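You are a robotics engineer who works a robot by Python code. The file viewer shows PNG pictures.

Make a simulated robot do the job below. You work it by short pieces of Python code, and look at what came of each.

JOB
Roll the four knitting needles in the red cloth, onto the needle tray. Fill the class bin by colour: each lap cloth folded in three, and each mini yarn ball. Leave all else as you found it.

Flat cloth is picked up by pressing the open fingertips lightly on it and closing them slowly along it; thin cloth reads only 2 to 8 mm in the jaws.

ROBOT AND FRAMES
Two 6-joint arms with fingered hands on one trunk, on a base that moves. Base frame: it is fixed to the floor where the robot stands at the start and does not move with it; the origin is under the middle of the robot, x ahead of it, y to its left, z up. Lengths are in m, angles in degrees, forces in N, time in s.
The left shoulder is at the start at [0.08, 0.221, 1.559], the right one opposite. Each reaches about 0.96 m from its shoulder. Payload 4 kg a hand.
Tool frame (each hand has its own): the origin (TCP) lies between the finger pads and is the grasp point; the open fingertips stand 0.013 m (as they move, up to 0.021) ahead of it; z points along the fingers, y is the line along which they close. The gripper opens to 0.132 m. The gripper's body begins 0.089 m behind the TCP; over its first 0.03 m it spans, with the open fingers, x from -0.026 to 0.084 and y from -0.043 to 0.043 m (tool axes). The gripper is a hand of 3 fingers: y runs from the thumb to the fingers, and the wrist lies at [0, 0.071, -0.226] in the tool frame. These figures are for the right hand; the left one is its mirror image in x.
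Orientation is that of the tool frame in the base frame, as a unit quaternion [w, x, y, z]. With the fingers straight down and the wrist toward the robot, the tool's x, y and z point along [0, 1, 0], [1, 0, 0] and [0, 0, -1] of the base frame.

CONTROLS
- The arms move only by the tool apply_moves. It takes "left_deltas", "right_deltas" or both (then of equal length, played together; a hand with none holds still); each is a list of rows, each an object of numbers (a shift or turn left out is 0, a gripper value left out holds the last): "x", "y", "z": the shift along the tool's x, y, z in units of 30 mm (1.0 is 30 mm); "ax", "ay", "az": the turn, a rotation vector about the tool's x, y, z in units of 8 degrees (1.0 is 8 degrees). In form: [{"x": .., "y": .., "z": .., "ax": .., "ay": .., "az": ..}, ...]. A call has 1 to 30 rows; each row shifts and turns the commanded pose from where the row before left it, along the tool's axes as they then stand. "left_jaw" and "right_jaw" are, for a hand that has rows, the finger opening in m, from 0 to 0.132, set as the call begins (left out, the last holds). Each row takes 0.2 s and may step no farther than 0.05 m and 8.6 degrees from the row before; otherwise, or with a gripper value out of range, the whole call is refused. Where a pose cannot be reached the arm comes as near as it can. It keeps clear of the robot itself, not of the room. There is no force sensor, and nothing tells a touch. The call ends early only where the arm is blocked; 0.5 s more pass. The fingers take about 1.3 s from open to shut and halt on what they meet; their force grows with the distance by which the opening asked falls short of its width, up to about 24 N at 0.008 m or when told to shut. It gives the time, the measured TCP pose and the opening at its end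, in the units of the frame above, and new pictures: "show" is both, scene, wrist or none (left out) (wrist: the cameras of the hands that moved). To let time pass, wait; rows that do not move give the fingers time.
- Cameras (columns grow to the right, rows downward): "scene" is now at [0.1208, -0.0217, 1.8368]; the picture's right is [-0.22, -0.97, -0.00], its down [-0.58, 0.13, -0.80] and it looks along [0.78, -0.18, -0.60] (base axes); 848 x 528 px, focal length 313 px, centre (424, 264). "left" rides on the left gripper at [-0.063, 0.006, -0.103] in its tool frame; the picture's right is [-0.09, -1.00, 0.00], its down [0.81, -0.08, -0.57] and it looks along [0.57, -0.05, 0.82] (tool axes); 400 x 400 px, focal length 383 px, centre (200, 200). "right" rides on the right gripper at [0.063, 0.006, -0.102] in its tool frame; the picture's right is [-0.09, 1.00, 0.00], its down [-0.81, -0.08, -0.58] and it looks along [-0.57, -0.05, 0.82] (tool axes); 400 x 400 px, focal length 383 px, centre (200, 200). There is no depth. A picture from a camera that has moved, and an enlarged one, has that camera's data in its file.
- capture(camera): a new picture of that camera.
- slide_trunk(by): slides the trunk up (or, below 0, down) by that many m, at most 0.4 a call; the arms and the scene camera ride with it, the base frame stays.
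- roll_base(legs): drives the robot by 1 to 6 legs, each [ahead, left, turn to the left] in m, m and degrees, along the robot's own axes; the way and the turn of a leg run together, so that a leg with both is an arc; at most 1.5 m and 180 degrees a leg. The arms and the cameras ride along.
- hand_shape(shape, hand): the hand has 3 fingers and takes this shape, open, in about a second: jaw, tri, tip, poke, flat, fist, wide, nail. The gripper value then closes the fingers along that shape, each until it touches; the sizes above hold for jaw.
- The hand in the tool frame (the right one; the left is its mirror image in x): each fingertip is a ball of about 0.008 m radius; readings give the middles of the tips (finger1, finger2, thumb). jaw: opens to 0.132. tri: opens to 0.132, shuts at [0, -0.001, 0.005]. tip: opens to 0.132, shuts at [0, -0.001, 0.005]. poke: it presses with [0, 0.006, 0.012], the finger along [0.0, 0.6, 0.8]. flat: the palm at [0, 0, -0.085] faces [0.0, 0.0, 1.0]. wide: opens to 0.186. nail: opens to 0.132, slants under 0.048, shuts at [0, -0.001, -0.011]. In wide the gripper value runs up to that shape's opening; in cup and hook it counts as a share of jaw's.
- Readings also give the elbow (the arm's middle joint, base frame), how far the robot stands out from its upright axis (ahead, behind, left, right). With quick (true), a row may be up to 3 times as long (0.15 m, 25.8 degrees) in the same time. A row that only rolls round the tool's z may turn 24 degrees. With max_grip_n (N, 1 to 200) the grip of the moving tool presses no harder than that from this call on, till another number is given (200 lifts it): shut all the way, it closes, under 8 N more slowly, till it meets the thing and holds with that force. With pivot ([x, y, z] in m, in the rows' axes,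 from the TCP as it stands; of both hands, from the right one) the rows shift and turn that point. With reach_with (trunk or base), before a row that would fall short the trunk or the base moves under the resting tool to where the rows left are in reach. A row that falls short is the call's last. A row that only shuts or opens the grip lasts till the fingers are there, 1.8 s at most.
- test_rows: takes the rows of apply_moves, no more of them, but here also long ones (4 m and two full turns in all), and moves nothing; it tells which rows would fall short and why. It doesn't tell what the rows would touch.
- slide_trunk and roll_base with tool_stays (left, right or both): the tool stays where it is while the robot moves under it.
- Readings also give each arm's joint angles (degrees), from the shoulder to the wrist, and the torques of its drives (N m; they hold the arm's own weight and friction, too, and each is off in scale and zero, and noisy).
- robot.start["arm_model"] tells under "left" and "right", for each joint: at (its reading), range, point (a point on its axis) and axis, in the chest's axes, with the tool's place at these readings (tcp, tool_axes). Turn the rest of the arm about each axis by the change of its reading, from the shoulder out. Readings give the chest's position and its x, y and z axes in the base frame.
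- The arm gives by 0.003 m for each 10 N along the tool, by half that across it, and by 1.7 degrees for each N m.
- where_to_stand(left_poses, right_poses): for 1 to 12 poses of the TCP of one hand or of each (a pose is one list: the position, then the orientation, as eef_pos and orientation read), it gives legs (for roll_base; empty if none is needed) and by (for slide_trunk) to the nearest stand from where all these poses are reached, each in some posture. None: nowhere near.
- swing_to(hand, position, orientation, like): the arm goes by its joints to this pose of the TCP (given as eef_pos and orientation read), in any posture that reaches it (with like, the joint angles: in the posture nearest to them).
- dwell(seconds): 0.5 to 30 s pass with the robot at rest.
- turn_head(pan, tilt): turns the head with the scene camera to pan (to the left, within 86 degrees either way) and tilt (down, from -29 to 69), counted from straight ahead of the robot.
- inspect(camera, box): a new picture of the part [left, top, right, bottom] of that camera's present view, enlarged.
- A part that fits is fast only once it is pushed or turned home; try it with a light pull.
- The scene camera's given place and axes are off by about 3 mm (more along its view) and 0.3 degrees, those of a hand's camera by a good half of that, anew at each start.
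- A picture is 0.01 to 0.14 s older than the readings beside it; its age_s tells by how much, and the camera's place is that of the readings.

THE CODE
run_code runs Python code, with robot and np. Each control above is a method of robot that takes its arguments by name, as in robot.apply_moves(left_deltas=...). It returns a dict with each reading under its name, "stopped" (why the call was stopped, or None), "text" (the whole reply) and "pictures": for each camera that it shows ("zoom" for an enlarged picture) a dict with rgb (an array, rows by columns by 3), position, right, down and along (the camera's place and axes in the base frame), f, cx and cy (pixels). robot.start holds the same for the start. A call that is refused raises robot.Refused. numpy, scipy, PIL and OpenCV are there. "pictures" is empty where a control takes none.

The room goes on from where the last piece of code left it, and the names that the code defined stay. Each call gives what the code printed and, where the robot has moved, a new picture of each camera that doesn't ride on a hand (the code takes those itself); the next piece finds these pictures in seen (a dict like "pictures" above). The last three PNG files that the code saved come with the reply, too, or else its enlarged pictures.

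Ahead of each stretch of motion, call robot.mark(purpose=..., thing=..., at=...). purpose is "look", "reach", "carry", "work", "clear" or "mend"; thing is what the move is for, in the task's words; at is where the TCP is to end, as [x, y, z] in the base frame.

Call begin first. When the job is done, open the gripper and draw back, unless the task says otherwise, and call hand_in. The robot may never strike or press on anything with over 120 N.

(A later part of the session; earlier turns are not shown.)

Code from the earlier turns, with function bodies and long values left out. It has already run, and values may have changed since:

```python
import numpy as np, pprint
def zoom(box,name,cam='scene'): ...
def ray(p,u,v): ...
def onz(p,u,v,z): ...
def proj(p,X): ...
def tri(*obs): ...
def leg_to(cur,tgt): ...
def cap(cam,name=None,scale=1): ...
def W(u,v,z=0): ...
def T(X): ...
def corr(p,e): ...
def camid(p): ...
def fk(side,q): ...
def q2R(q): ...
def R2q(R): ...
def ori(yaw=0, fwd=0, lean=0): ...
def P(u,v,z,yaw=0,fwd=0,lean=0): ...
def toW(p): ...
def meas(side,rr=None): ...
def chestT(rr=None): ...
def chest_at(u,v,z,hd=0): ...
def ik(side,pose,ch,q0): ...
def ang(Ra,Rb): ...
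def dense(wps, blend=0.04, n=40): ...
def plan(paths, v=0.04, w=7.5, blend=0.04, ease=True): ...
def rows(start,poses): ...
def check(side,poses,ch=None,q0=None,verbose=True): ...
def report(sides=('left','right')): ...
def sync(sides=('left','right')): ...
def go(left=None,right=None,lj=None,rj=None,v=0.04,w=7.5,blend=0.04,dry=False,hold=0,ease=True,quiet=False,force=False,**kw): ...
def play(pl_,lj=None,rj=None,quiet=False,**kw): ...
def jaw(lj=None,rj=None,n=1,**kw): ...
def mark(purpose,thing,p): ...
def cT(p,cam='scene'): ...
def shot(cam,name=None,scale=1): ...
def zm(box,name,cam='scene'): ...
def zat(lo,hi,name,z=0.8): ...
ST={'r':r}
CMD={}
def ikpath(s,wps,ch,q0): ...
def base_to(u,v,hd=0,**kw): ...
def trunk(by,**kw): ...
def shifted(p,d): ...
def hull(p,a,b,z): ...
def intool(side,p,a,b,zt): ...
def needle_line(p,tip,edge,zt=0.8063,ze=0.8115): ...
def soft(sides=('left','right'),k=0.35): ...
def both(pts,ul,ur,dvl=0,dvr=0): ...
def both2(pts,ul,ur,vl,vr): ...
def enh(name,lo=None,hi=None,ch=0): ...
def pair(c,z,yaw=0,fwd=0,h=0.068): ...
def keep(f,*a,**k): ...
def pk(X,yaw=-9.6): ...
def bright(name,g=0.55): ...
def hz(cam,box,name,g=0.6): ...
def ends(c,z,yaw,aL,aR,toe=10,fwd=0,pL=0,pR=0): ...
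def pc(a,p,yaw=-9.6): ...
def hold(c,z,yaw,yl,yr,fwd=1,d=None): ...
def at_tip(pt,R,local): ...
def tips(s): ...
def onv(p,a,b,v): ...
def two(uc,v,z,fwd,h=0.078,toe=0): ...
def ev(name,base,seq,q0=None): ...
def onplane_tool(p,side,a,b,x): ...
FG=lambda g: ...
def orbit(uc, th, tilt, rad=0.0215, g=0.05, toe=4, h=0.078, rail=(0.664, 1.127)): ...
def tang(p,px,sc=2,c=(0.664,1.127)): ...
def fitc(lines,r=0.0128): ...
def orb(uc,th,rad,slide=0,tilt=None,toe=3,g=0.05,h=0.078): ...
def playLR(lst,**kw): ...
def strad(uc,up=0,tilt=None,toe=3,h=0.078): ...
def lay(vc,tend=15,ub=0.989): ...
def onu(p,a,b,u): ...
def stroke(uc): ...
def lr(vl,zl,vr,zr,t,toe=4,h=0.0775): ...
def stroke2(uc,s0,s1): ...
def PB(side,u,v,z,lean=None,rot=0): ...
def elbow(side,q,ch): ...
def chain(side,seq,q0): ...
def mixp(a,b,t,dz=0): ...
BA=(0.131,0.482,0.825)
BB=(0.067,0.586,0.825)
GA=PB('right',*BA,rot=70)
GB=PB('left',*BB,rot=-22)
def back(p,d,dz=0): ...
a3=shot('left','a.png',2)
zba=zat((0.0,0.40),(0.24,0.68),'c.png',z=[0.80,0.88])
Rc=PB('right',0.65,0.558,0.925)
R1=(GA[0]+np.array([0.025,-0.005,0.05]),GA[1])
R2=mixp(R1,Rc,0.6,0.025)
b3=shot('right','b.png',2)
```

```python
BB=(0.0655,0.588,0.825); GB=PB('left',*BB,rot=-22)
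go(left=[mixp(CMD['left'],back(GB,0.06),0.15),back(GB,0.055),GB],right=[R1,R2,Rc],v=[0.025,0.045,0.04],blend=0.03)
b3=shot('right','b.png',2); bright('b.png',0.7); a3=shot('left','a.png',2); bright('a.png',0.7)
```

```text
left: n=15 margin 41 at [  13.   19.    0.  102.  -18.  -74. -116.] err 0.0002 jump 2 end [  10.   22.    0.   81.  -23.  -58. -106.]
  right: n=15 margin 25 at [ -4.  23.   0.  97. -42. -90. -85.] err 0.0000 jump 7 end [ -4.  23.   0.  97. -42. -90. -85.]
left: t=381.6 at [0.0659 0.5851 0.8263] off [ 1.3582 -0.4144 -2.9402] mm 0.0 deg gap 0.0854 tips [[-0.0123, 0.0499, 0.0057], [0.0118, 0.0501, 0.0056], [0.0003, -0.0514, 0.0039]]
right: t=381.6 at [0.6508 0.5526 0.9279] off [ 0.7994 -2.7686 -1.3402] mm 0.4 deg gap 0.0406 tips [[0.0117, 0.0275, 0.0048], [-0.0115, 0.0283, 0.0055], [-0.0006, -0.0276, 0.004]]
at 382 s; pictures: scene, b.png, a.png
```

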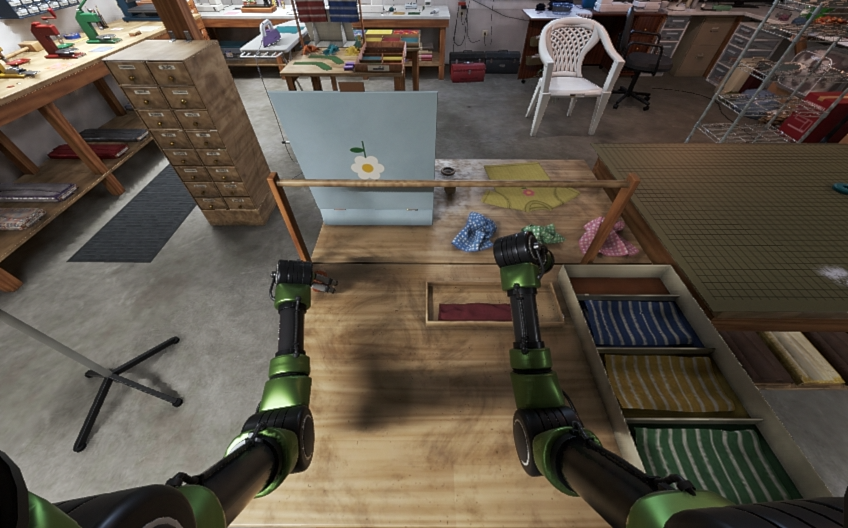

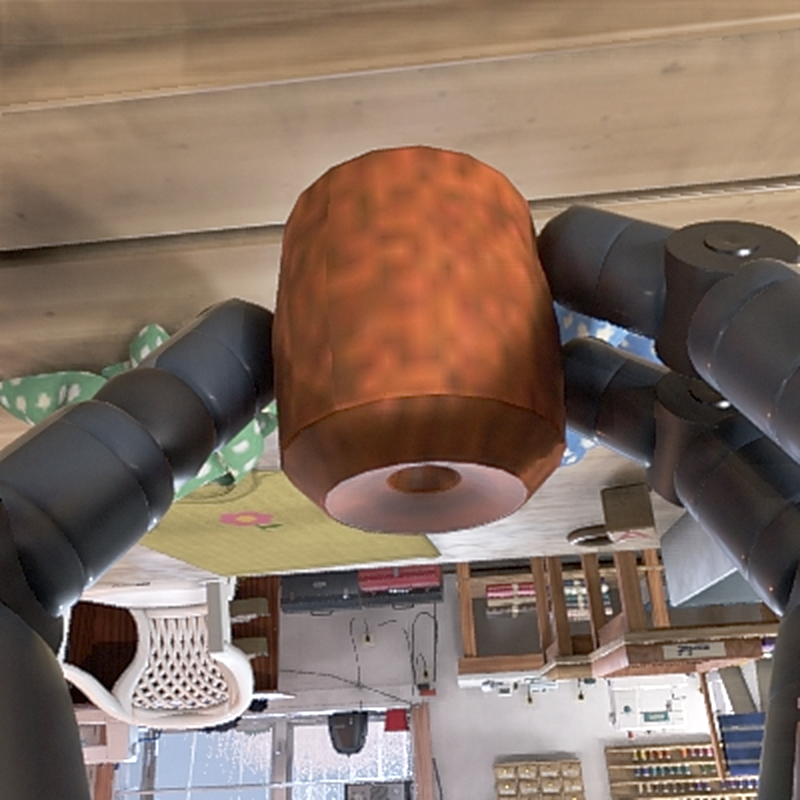

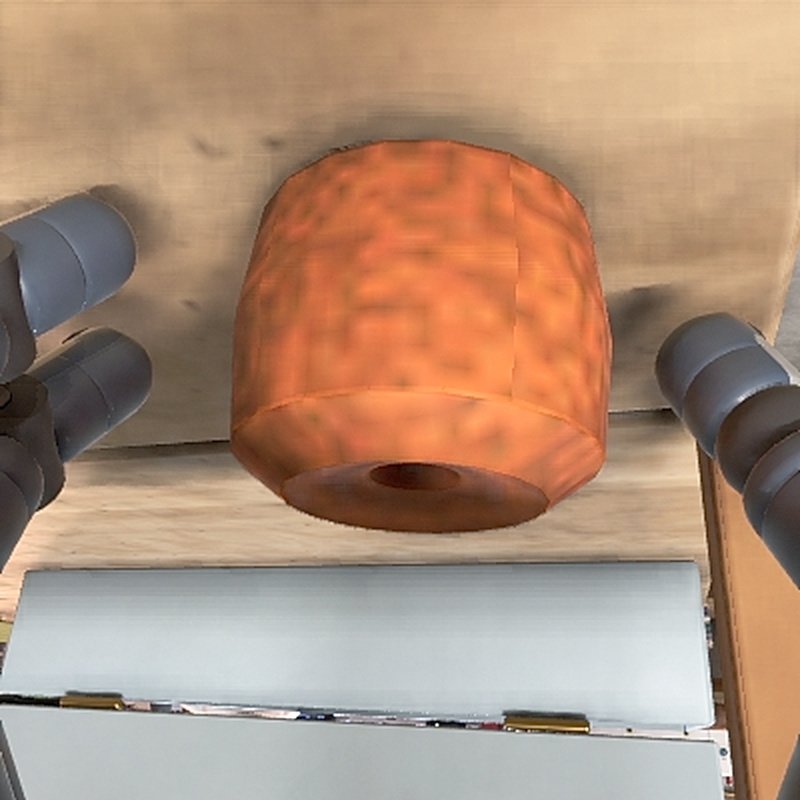

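```python
jaw(lj=0.046,n=1,max_grip_n=9)
mark('carry','mini yarn ball',(np.array([0.93,0.588,0.831]),))
L1=(GB[0]+np.array([0.012,-0.008,0.055]),GB[1]); Lc=PB('left',0.385,0.545,0.93,rot=-22)
go(left=[L1,Lc],v=[0.025,0.045],blend=0.04)
a3=shot('left','a.png',2); bright('a.png',0.7)
print(ST['r']['left_finger_gap'],T(ST['r']['left_elbow']),T(ST['r']['right_elbow']))
```

```text
left: t=383.4 at [0.0659 0.5851 0.8262] off [ 1.3582 -0.4144 -3.0402] mm 0.0 deg gap 0.0487 tips [[-0.0117, 0.0316, 0.0048], [0.0118, 0.0324, 0.0037], [-0.0002, -0.0314, 0.0031]]
  left: n=11 margin 26 at [-26.  26.   0.  92. -42. -89. -85.] err 0.0002 jump 5 end [-26.  26.   0.  92. -42. -89. -85.]
left: t=386.5 at [0.3879 0.5452 0.9319] off [ 3.9044  2.642  -2.3402] mm 0.2 deg gap 0.0456 tips [[-0.0123, 0.0308, 0.0058], [0.0114, 0.0309, 0.0047], [-0.0006, -0.032, 0.0042]]
0.0456 [0.2668 0.1172 0.9988] [0.6051 0.1179 0.987 ]
at 387 s; pictures: scene, a.png
```

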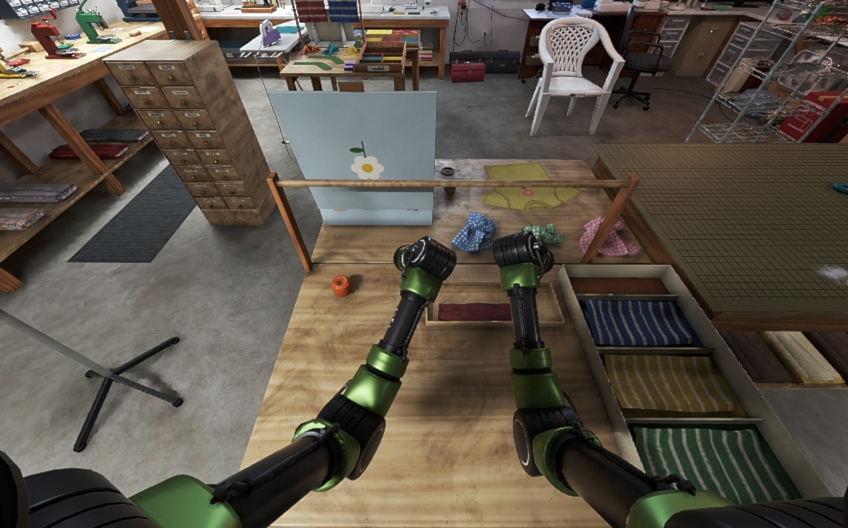

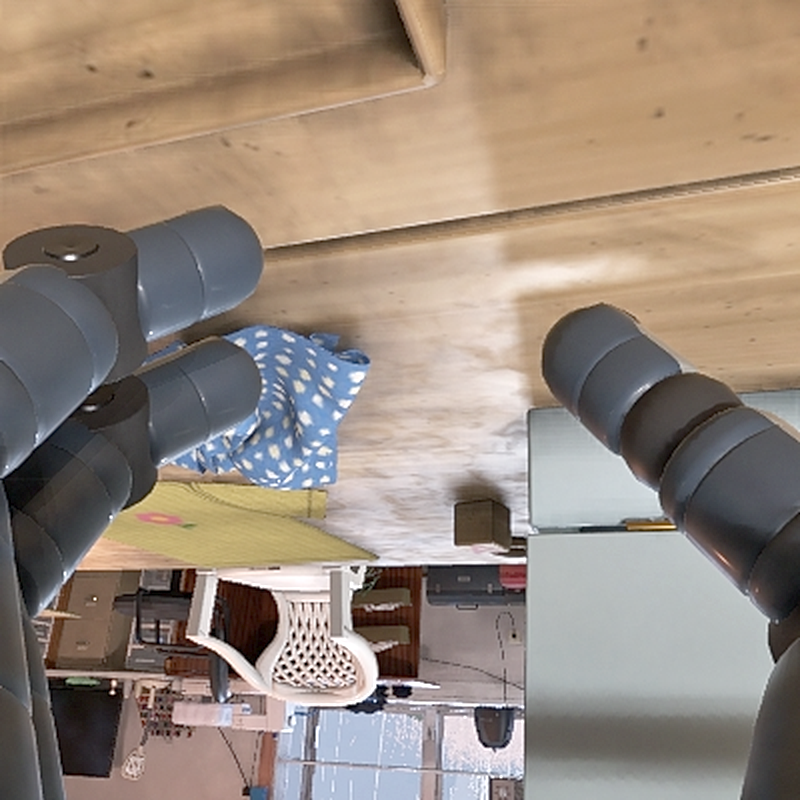

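```python
zba=zat((0.06,0.48),(0.26,0.68),'c.png',z=[0.80,0.86]); bright('c.png',0.7)
b3=shot('right','b.png',2); bright('b.png',0.7); print(ST['r']['right_finger_gap'])
```

```text
0.0406
at 387 s; pictures: c.png, b.png
```

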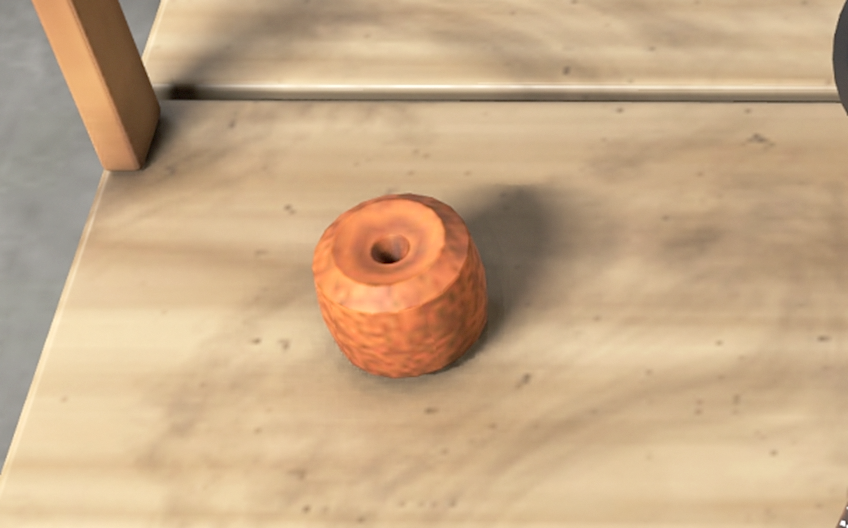

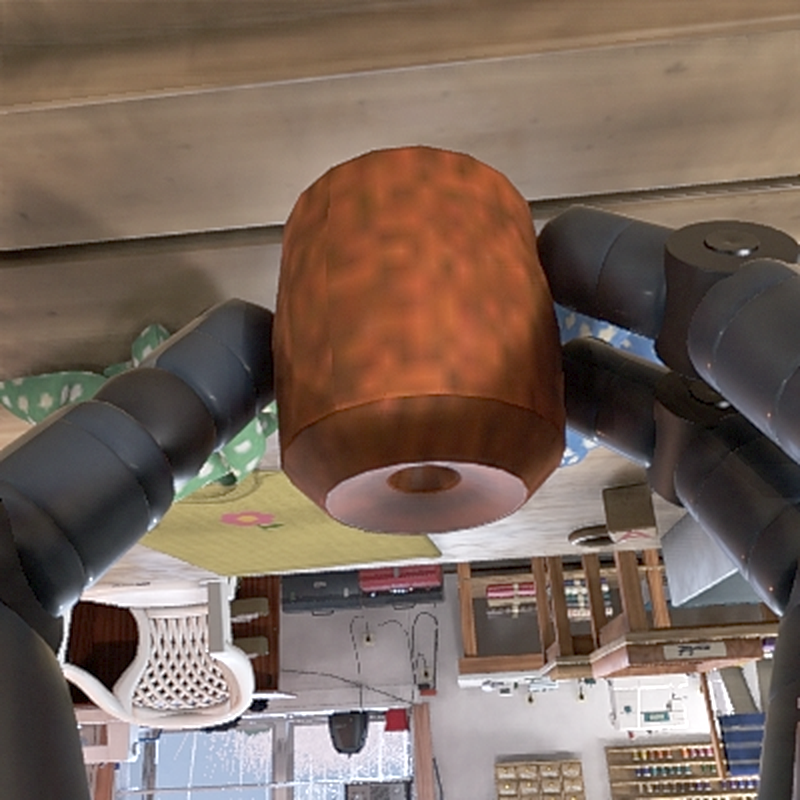

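```python
p=onz(zba,389,249,0.8465); print(p)
BB=(p[0],p[1]+0.001,0.825); GB=PB('left',*BB,rot=-22)
soft(('left',))
mark('mend','mini yarn ball',GB)
go(left=[back(GB,0.07,0.015),GB],v=[0.045,0.02],blend=0.03,lj=0.085)
a3=shot('left','a.png',2); bright('a.png',0.7)
```

```text
[0.1395 0.5691 0.8465]
  left: n=11 margin 27 at [-24.  25.   0.  93. -41. -88. -86.] err 0.0002 jump 5 end [  2.  18.   0.  87. -28. -63. -99.]
left: t=389.2 at [0.1359 0.5654 0.8284] off [-2.6337 -2.2587 -0.8402] mm 0.2 deg gap 0.0843 tips [[-0.0118, 0.05, 0.0046], [0.012, 0.0494, 0.0047], [-0.0002, -0.0502, 0.0041]]
at 389 s; pictures: scene, a.png
```

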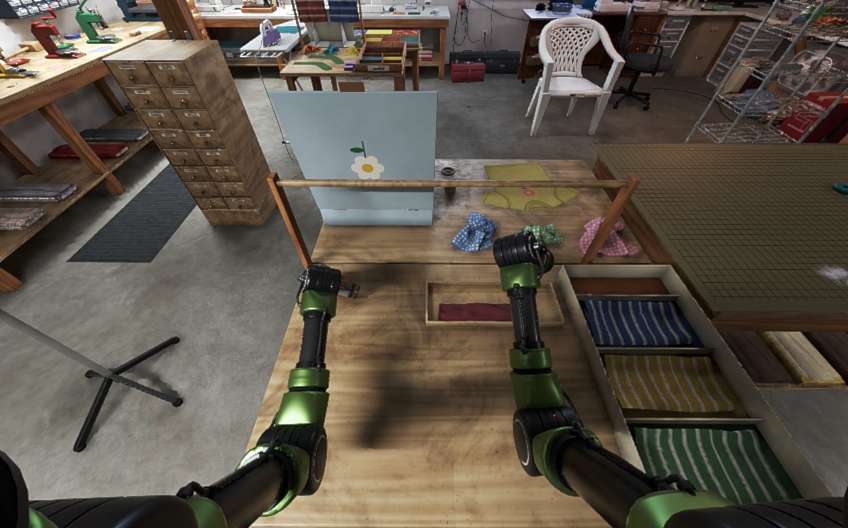

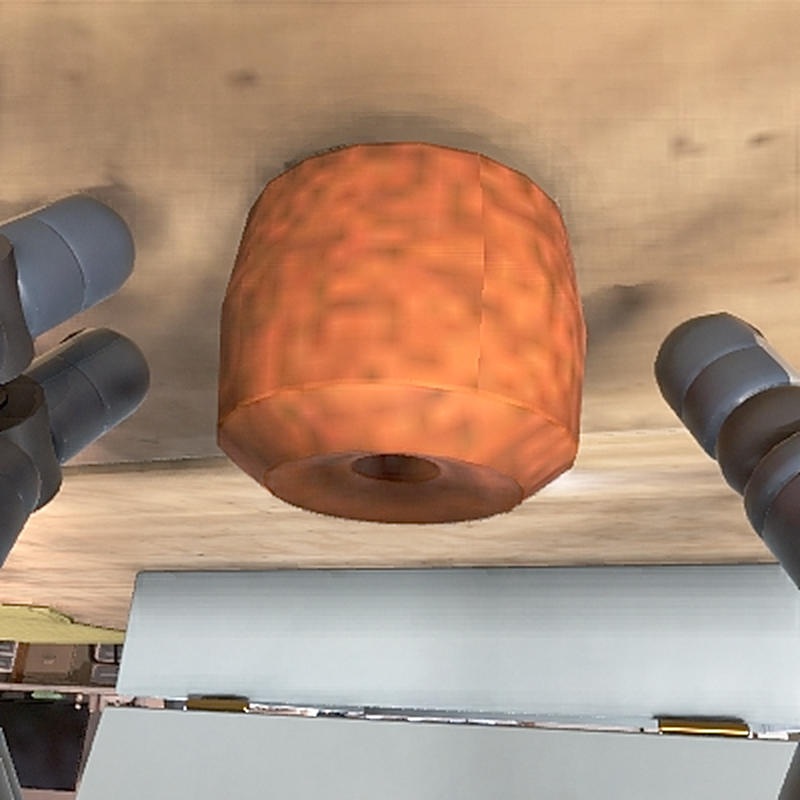

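```python
jaw(lj=0,n=1,max_grip_n=9)
mark('carry','mini yarn ball',(np.array([0.93,0.588,0.831]),))
L1=(GB[0]+np.array([0.012,-0.006,0.055]),GB[1]); Lc=PB('left',0.385,0.545,0.93,rot=-22)
go(left=[L1,Lc],v=[0.018,0.04],blend=0.04)
a3=shot('left','a.png',2); bright('a.png',0.7)
```

```text
left: t=391.5 at [0.1349 0.5651 0.8289] off [-3.5787 -2.5361 -0.3402] mm 0.0 deg gap 0.0478 tips [[-0.0122, 0.0317, 0.0054], [0.012, 0.0335, 0.0053], [0.0006, -0.0335, 0.0038]]
  left: n=10 margin 26 at [-26.  26.   0.  92. -42. -89. -85.] err 0.0002 jump 5 end [-26.  26.   0.  92. -42. -89. -85.]
left: t=394.0 at [0.3813 0.5409 0.9344] off [-2.7174 -1.6197  0.1598] mm 0.2 deg gap 0.0425 tips [[-0.0117, 0.0271, 0.0047], [0.0119, 0.0287, 0.004], [0.0003, -0.028, 0.0027]]
at 394 s; pictures: scene, a.png
```

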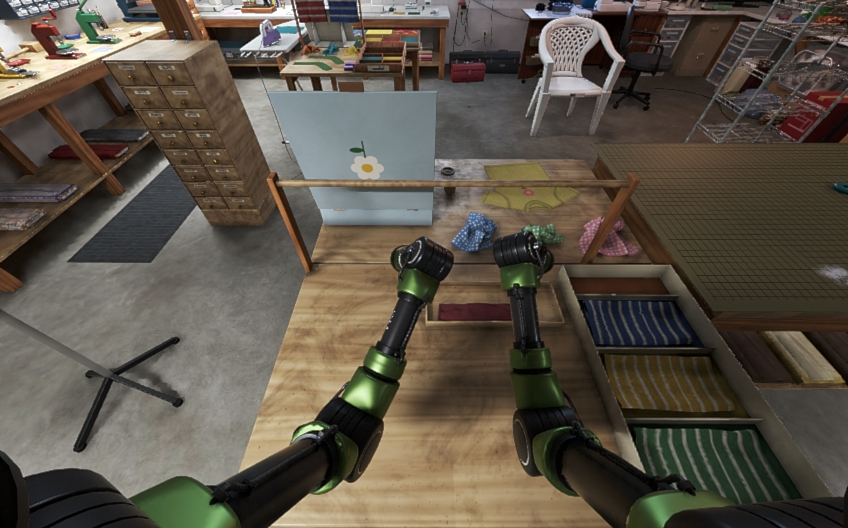

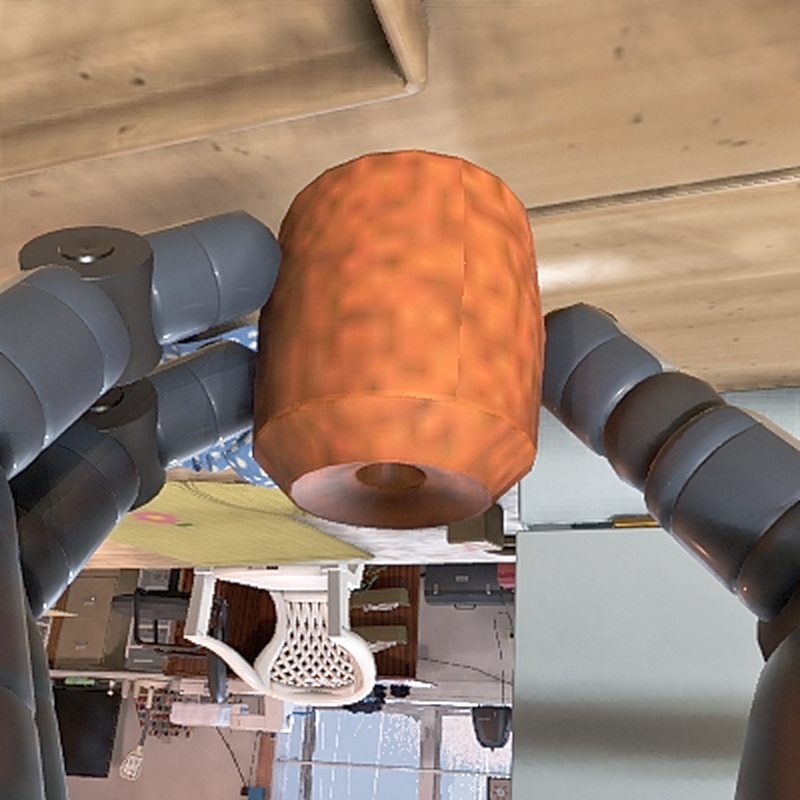

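```python
mark('carry','mini yarn ball',(np.array([1.045,0.588,0.832]),))
base_to(0.79,-0.135,0)
report()
zo=zat((0.80,0.50),(1.18,0.66),'c.png',z=[0.80,0.87]); bright('c.png',0.7)
b3=shot('right','b.png',2); bright('b.png',0.7)
```

```text
base None [ 0.7894 -0.1386  0.    ] 0.10000000000000853 [0.716, 0.29, 0.315, 0.324]
left: t=397.0 at [0.776  0.5411 0.9345] off [0. 0. 0.] mm 0.0 deg gap 0.0421 tips [[-0.0117, 0.0271, 0.0047], [0.0119, 0.0287, 0.004], [0.0003, -0.028, 0.0027]]
right: t=397.0 at [1.0479 0.5535 0.9272] off [0. 0. 0.] mm 0.0 deg gap 0.04 tips [[0.0117, 0.0275, 0.0048], [-0.0115, 0.0283, 0.0055], [0.0006, -0.0273, 0.0043]]
at 397 s; pictures: scene, c.png, b.png
```

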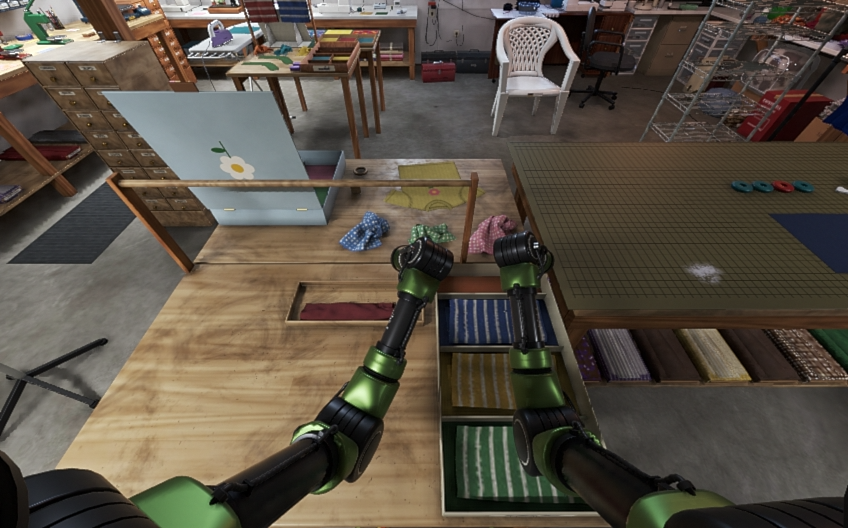

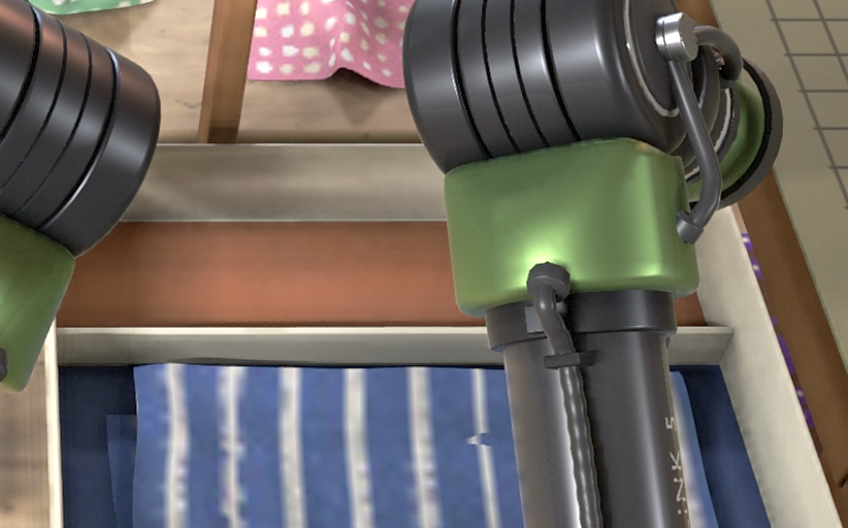

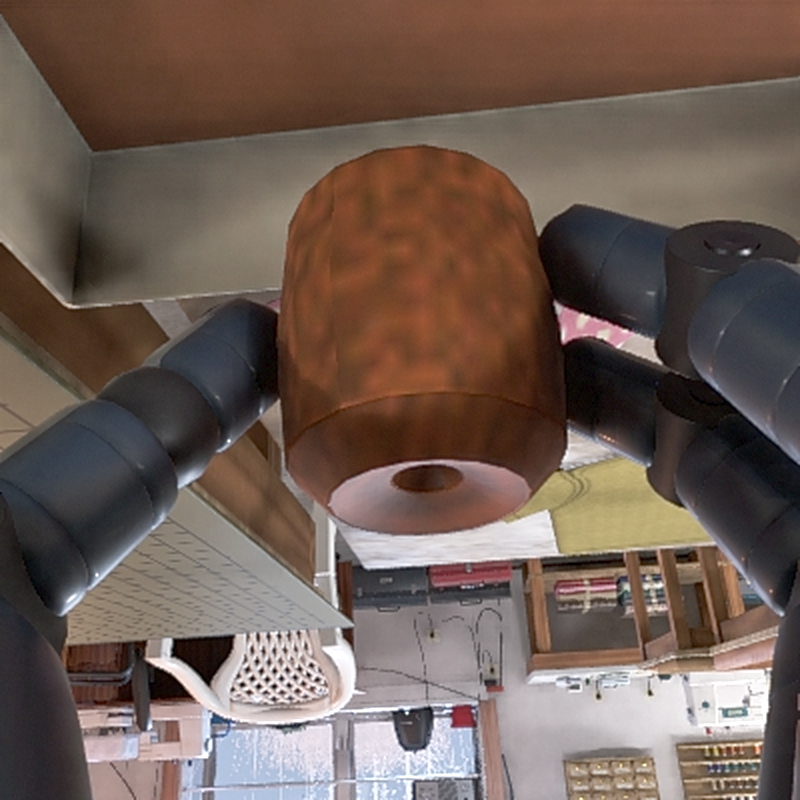

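```python
print('far foot',onz(zo,300,221,0.804),'far top',onz(zo,300,145,0.863),'divider top far edge',onz(zo,300,327,0.8275),'left wall top',onz(zo,55,400,0.863))
print('hand cam: foot',hull(b3,92,151,0.804),hull(b3,800,77,0.804),'top',hull(b3,73,305,0.863))
print('ball hole in hand',hull(b3,427,479,0.9272-0.0042+0.0215), tips('right').mean(0))
```

```text
far foot [0.9552 0.6315 0.804 ] far top [0.9479 0.6314 0.863 ] divider top far edge [0.9428 0.5447 0.8275] left wall top [0.8218 0.477  0.863 ]
hand cam: foot [1.1474 0.6343 0.804 ] [0.9231 0.6328 0.804 ] top [1.1457 0.6324 0.863 ]
ball hole in hand [1.0438 0.5659 0.9445] [1.0384 0.5559 0.9229]
at 397 s; pictures: none, as the robot has not moved
```

```python
PA=PB('right',1.050,0.588,0.829)
go(right=[PB('right',1.050,0.585,0.89),PA],v=[0.03,0.018],blend=0.02)
b3=shot('right','b.png',2); bright('b.png',0.7)
mark('clear','mini yarn ball',PB('right',1.15,0.47,0.98))
jaw(rj=0.075,n=1)
b4=shot('right','a.png',2); bright('a.png',0.7)
```

```text
right: n=6 margin 27 at [ -4.  23.   0.  94. -42. -88. -84.] err 0.0001 jump 6 end [ -3.  23.   0.  79. -43. -77. -74.]
right: t=399.3 at [1.0462 0.586  0.8328] off [-3.8099  0.6318 -0.4402] mm 0.3 deg gap 0.04 tips [[0.0117, 0.0275, 0.0048], [-0.0115, 0.0283, 0.0055], [0.0006, -0.0273, 0.0043]]
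right: t=400.6 at [1.0461 0.586  0.833 ] off [-3.909   0.645  -0.2402] mm 0.3 deg gap 0.0737 tips [[0.0121, 0.0456, 0.0045], [-0.0121, 0.0456, 0.0052], [0.0, -0.0472, 0.0043]]
at 401 s; pictures: scene, b.png, a.png
```

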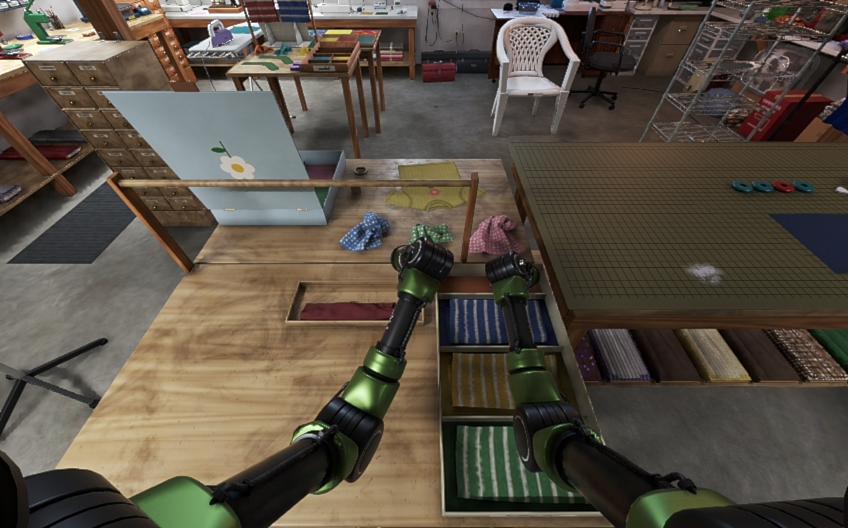

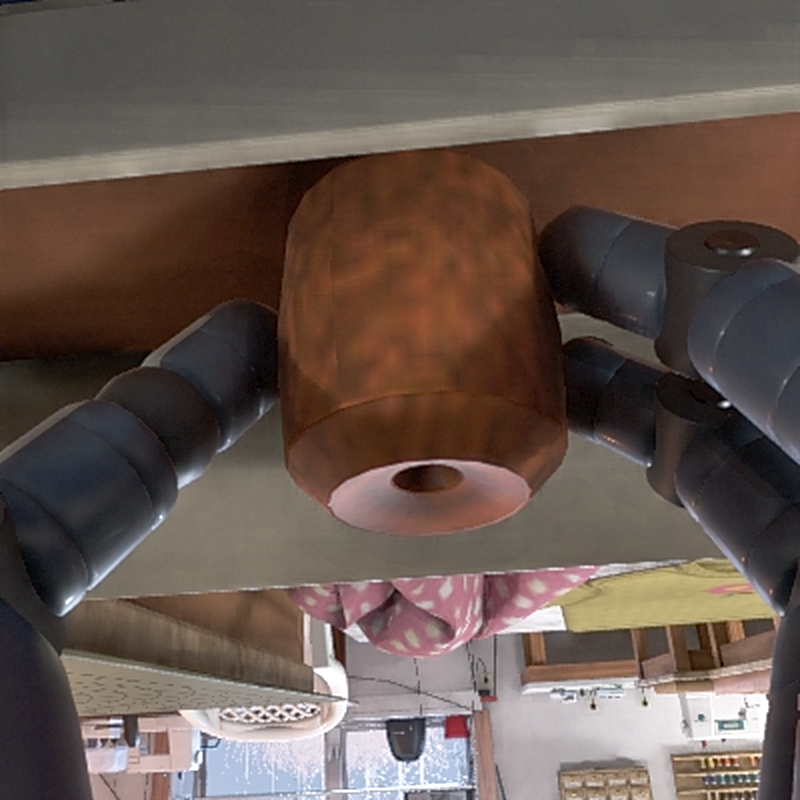

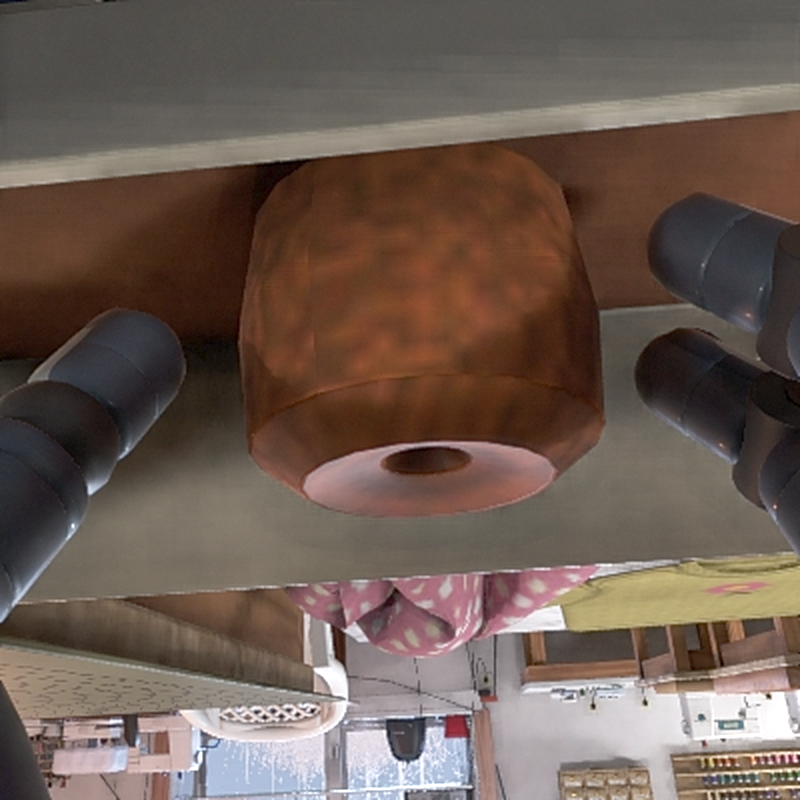

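```python
PBb=PB('left',0.935,0.588,0.8275,rot=-22)
mark('carry','mini yarn ball',PBb)
Rw=[back(PA,0.065,0.01),PB('right',1.13,0.49,0.965),PB('right',1.16,0.46,0.985),PB('right',1.16,0.45,0.99)]
Lw=[PB('left',0.79,0.548,0.93,rot=-22),PB('left',0.895,0.578,0.92,rot=-22),PB('left',0.935,0.586,0.885,rot=-22),PBb]
pl_=go(left=Lw,right=Rw,v=[0.025,0.035,0.025,0.018],blend=0.02,dry=True)
wr=lambda p:p[0]+p[1]@np.array([0,0.071,-0.226])
print('min wrist spacing',min(np.linalg.norm(wr(a)-wr(b)) for a,b in zip(pl_['left'],pl_['right'])))
go(left=Lw,right=Rw,v=[0.025,0.035,0.025,0.018],blend=0.02)
a3=shot('left','a.png',2); bright('a.png',0.7)
```

```text
left: n=13 margin 25 at [-27.  27.   0.  91. -43. -90. -84.] err 0.0001 jump 7 end [-37.  47.   0.  38. -49. -74. -53.]
  right: n=13 margin 19 at [  12.   14.    0.  122.  -33.  -96. -106.] err 0.0002 jump 6 end [  12.   14.    0.  122.  -33.  -96. -106.]
min wrist spacing 0.15855373601815861
  left: n=13 margin 25 at [-27.  27.   0.  91. -43. -90. -84.] err 0.0001 jump 7 end [-37.  47.   0.  38. -49. -74. -53.]
  right: n=13 margin 19 at [  12.   14.    0.  122.  -33.  -96. -106.] err 0.0002 jump 6 end [  12.   14.    0.  122.  -33.  -96. -106.]
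left: t=403.6 at [0.9349 0.5849 0.8328] off [ 0.8611 -0.6477  1.0598] mm 0.2 deg gap 0.0418 tips [[-0.0117, 0.0271, 0.0047], [0.0119, 0.0287, 0.004], [0.0003, -0.028, 0.0027]]
right: t=403.6 at [1.1575 0.4467 0.9942] off [-2.5477 -0.6065 -0.0402] mm 0.3 deg gap 0.0738 tips [[0.0121, 0.0456, 0.0045], [-0.0121, 0.0456, 0.0052], [0.0, -0.0472, 0.0043]]
at 404 s; pictures: scene, a.png
```

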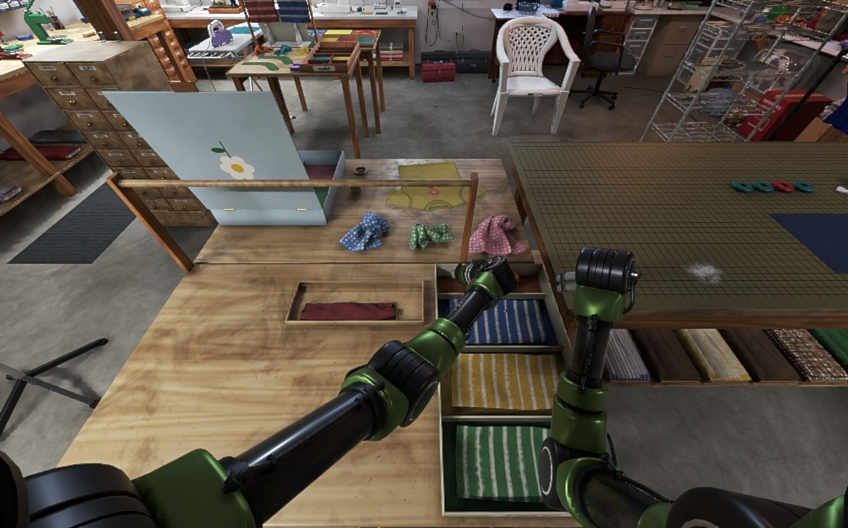

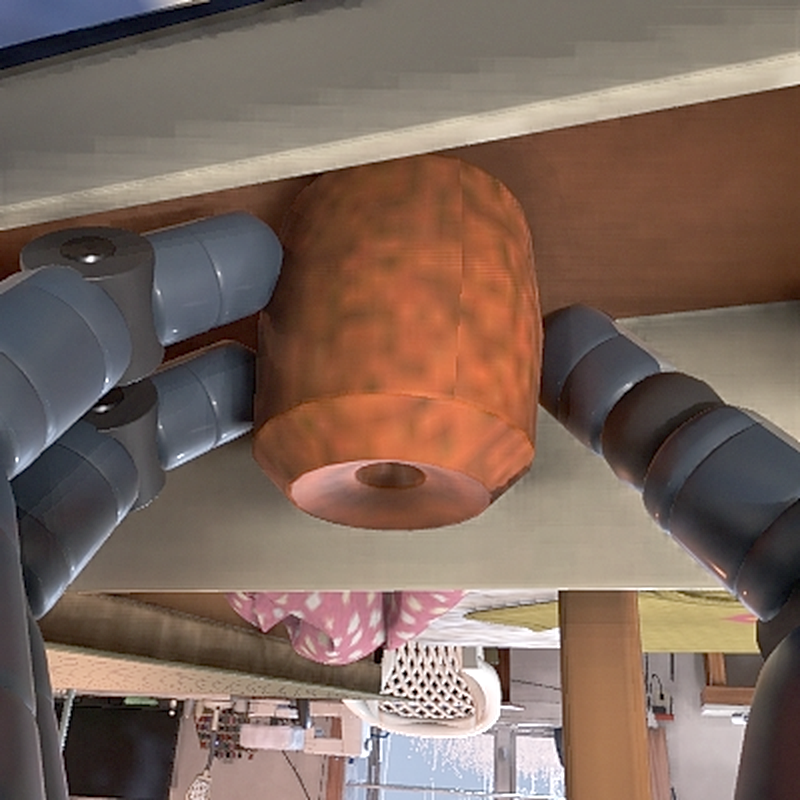

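```python
Lend=PB('left',0.62,0.33,1.0,lean=24,rot=-40)
go(left=[back(PBb,0.065,0.012),Lend],v=[0.025,0.045],blend=0.03,dry=True)
mark('clear','mini yarn ball',Lend)
jaw(lj=0.068,n=1,max_grip_n=200)
go(left=[back(PBb,0.065,0.012),Lend],v=[0.025,0.045],blend=0.03)
z1=zat((0.80,0.34),(1.18,0.66),'a.png',z=[0.80,0.87]); bright('a.png',0.75)
z2=zat((0.80,0.0),(1.18,0.40),'b.png',z=[0.80,0.87]); bright('b.png',0.75)
z3=zat((0.38,0.43),(0.80,0.61),'c.png',z=[0.80,0.84]); bright('c.png',0.75)
```

```text
left: n=13 margin 3 at [ -10.    3.    0.  144.  -24. -105. -127.] err 0.0000 jump 12 end [ -10.    3.    0.  144.  -24. -105. -127.]
left: t=405.1 at [0.9348 0.5845 0.8323] off [ 0.8082 -1.0442  0.5598] mm 0.2 deg gap 0.0671 tips [[-0.0119, 0.0414, 0.0051], [0.012, 0.0415, 0.0053], [-0.0001, -0.0431, 0.0035]]
  left: n=13 margin 3 at [ -10.    3.    0.  144.  -24. -105. -127.] err 0.0000 jump 12 end [ -10.    3.    0.  144.  -24. -105. -127.]
left: t=408.2 at [0.6195 0.3289 1.0046] off [0.8422 0.4092 0.0323] mm 0.3 deg gap 0.0674 tips [[-0.0119, 0.0414, 0.0051], [0.012, 0.0415, 0.0053], [-0.0001, -0.0431, 0.0035]]
at 408 s; pictures: scene, a.png, b.png, c.png
```

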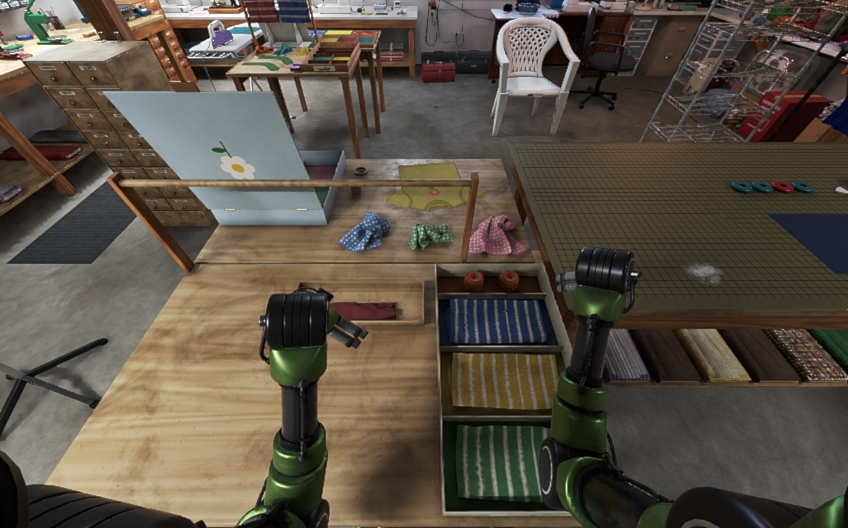

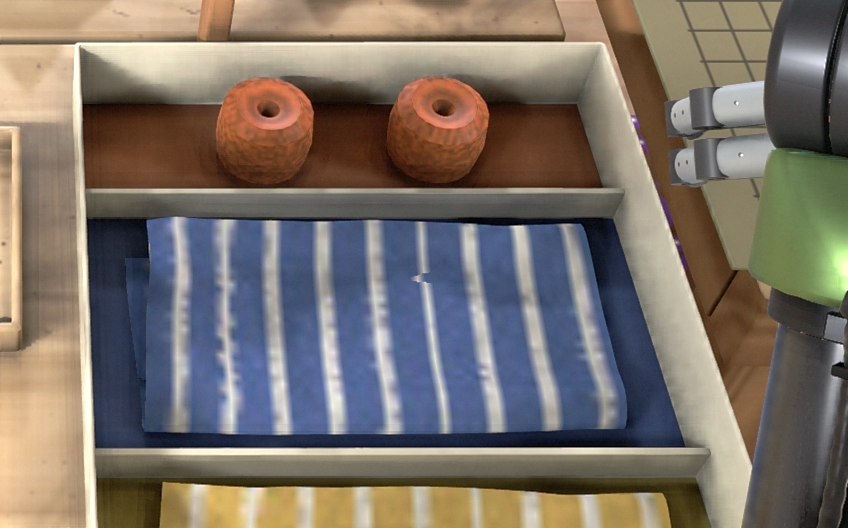

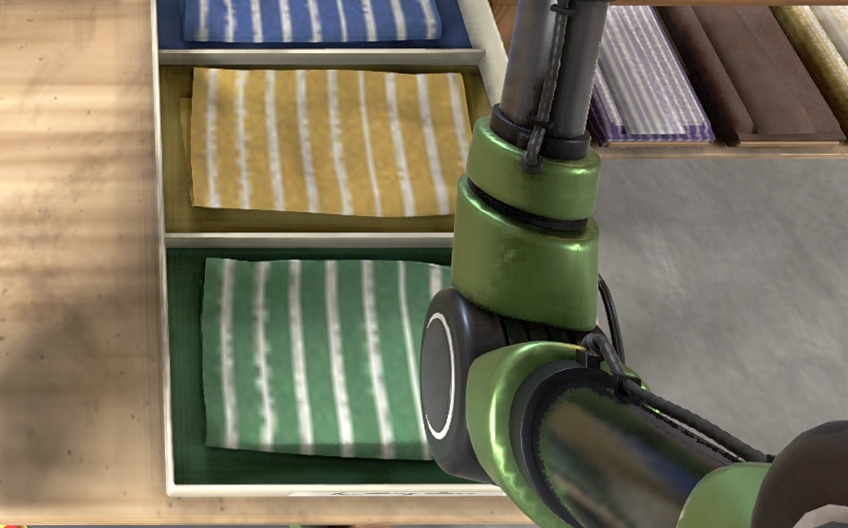

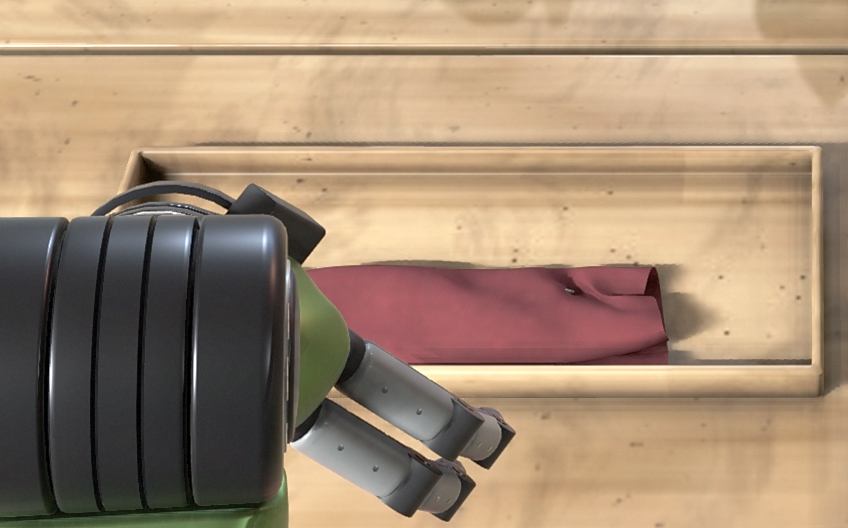

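Request:
hand_in()

```text
Handed in.
```

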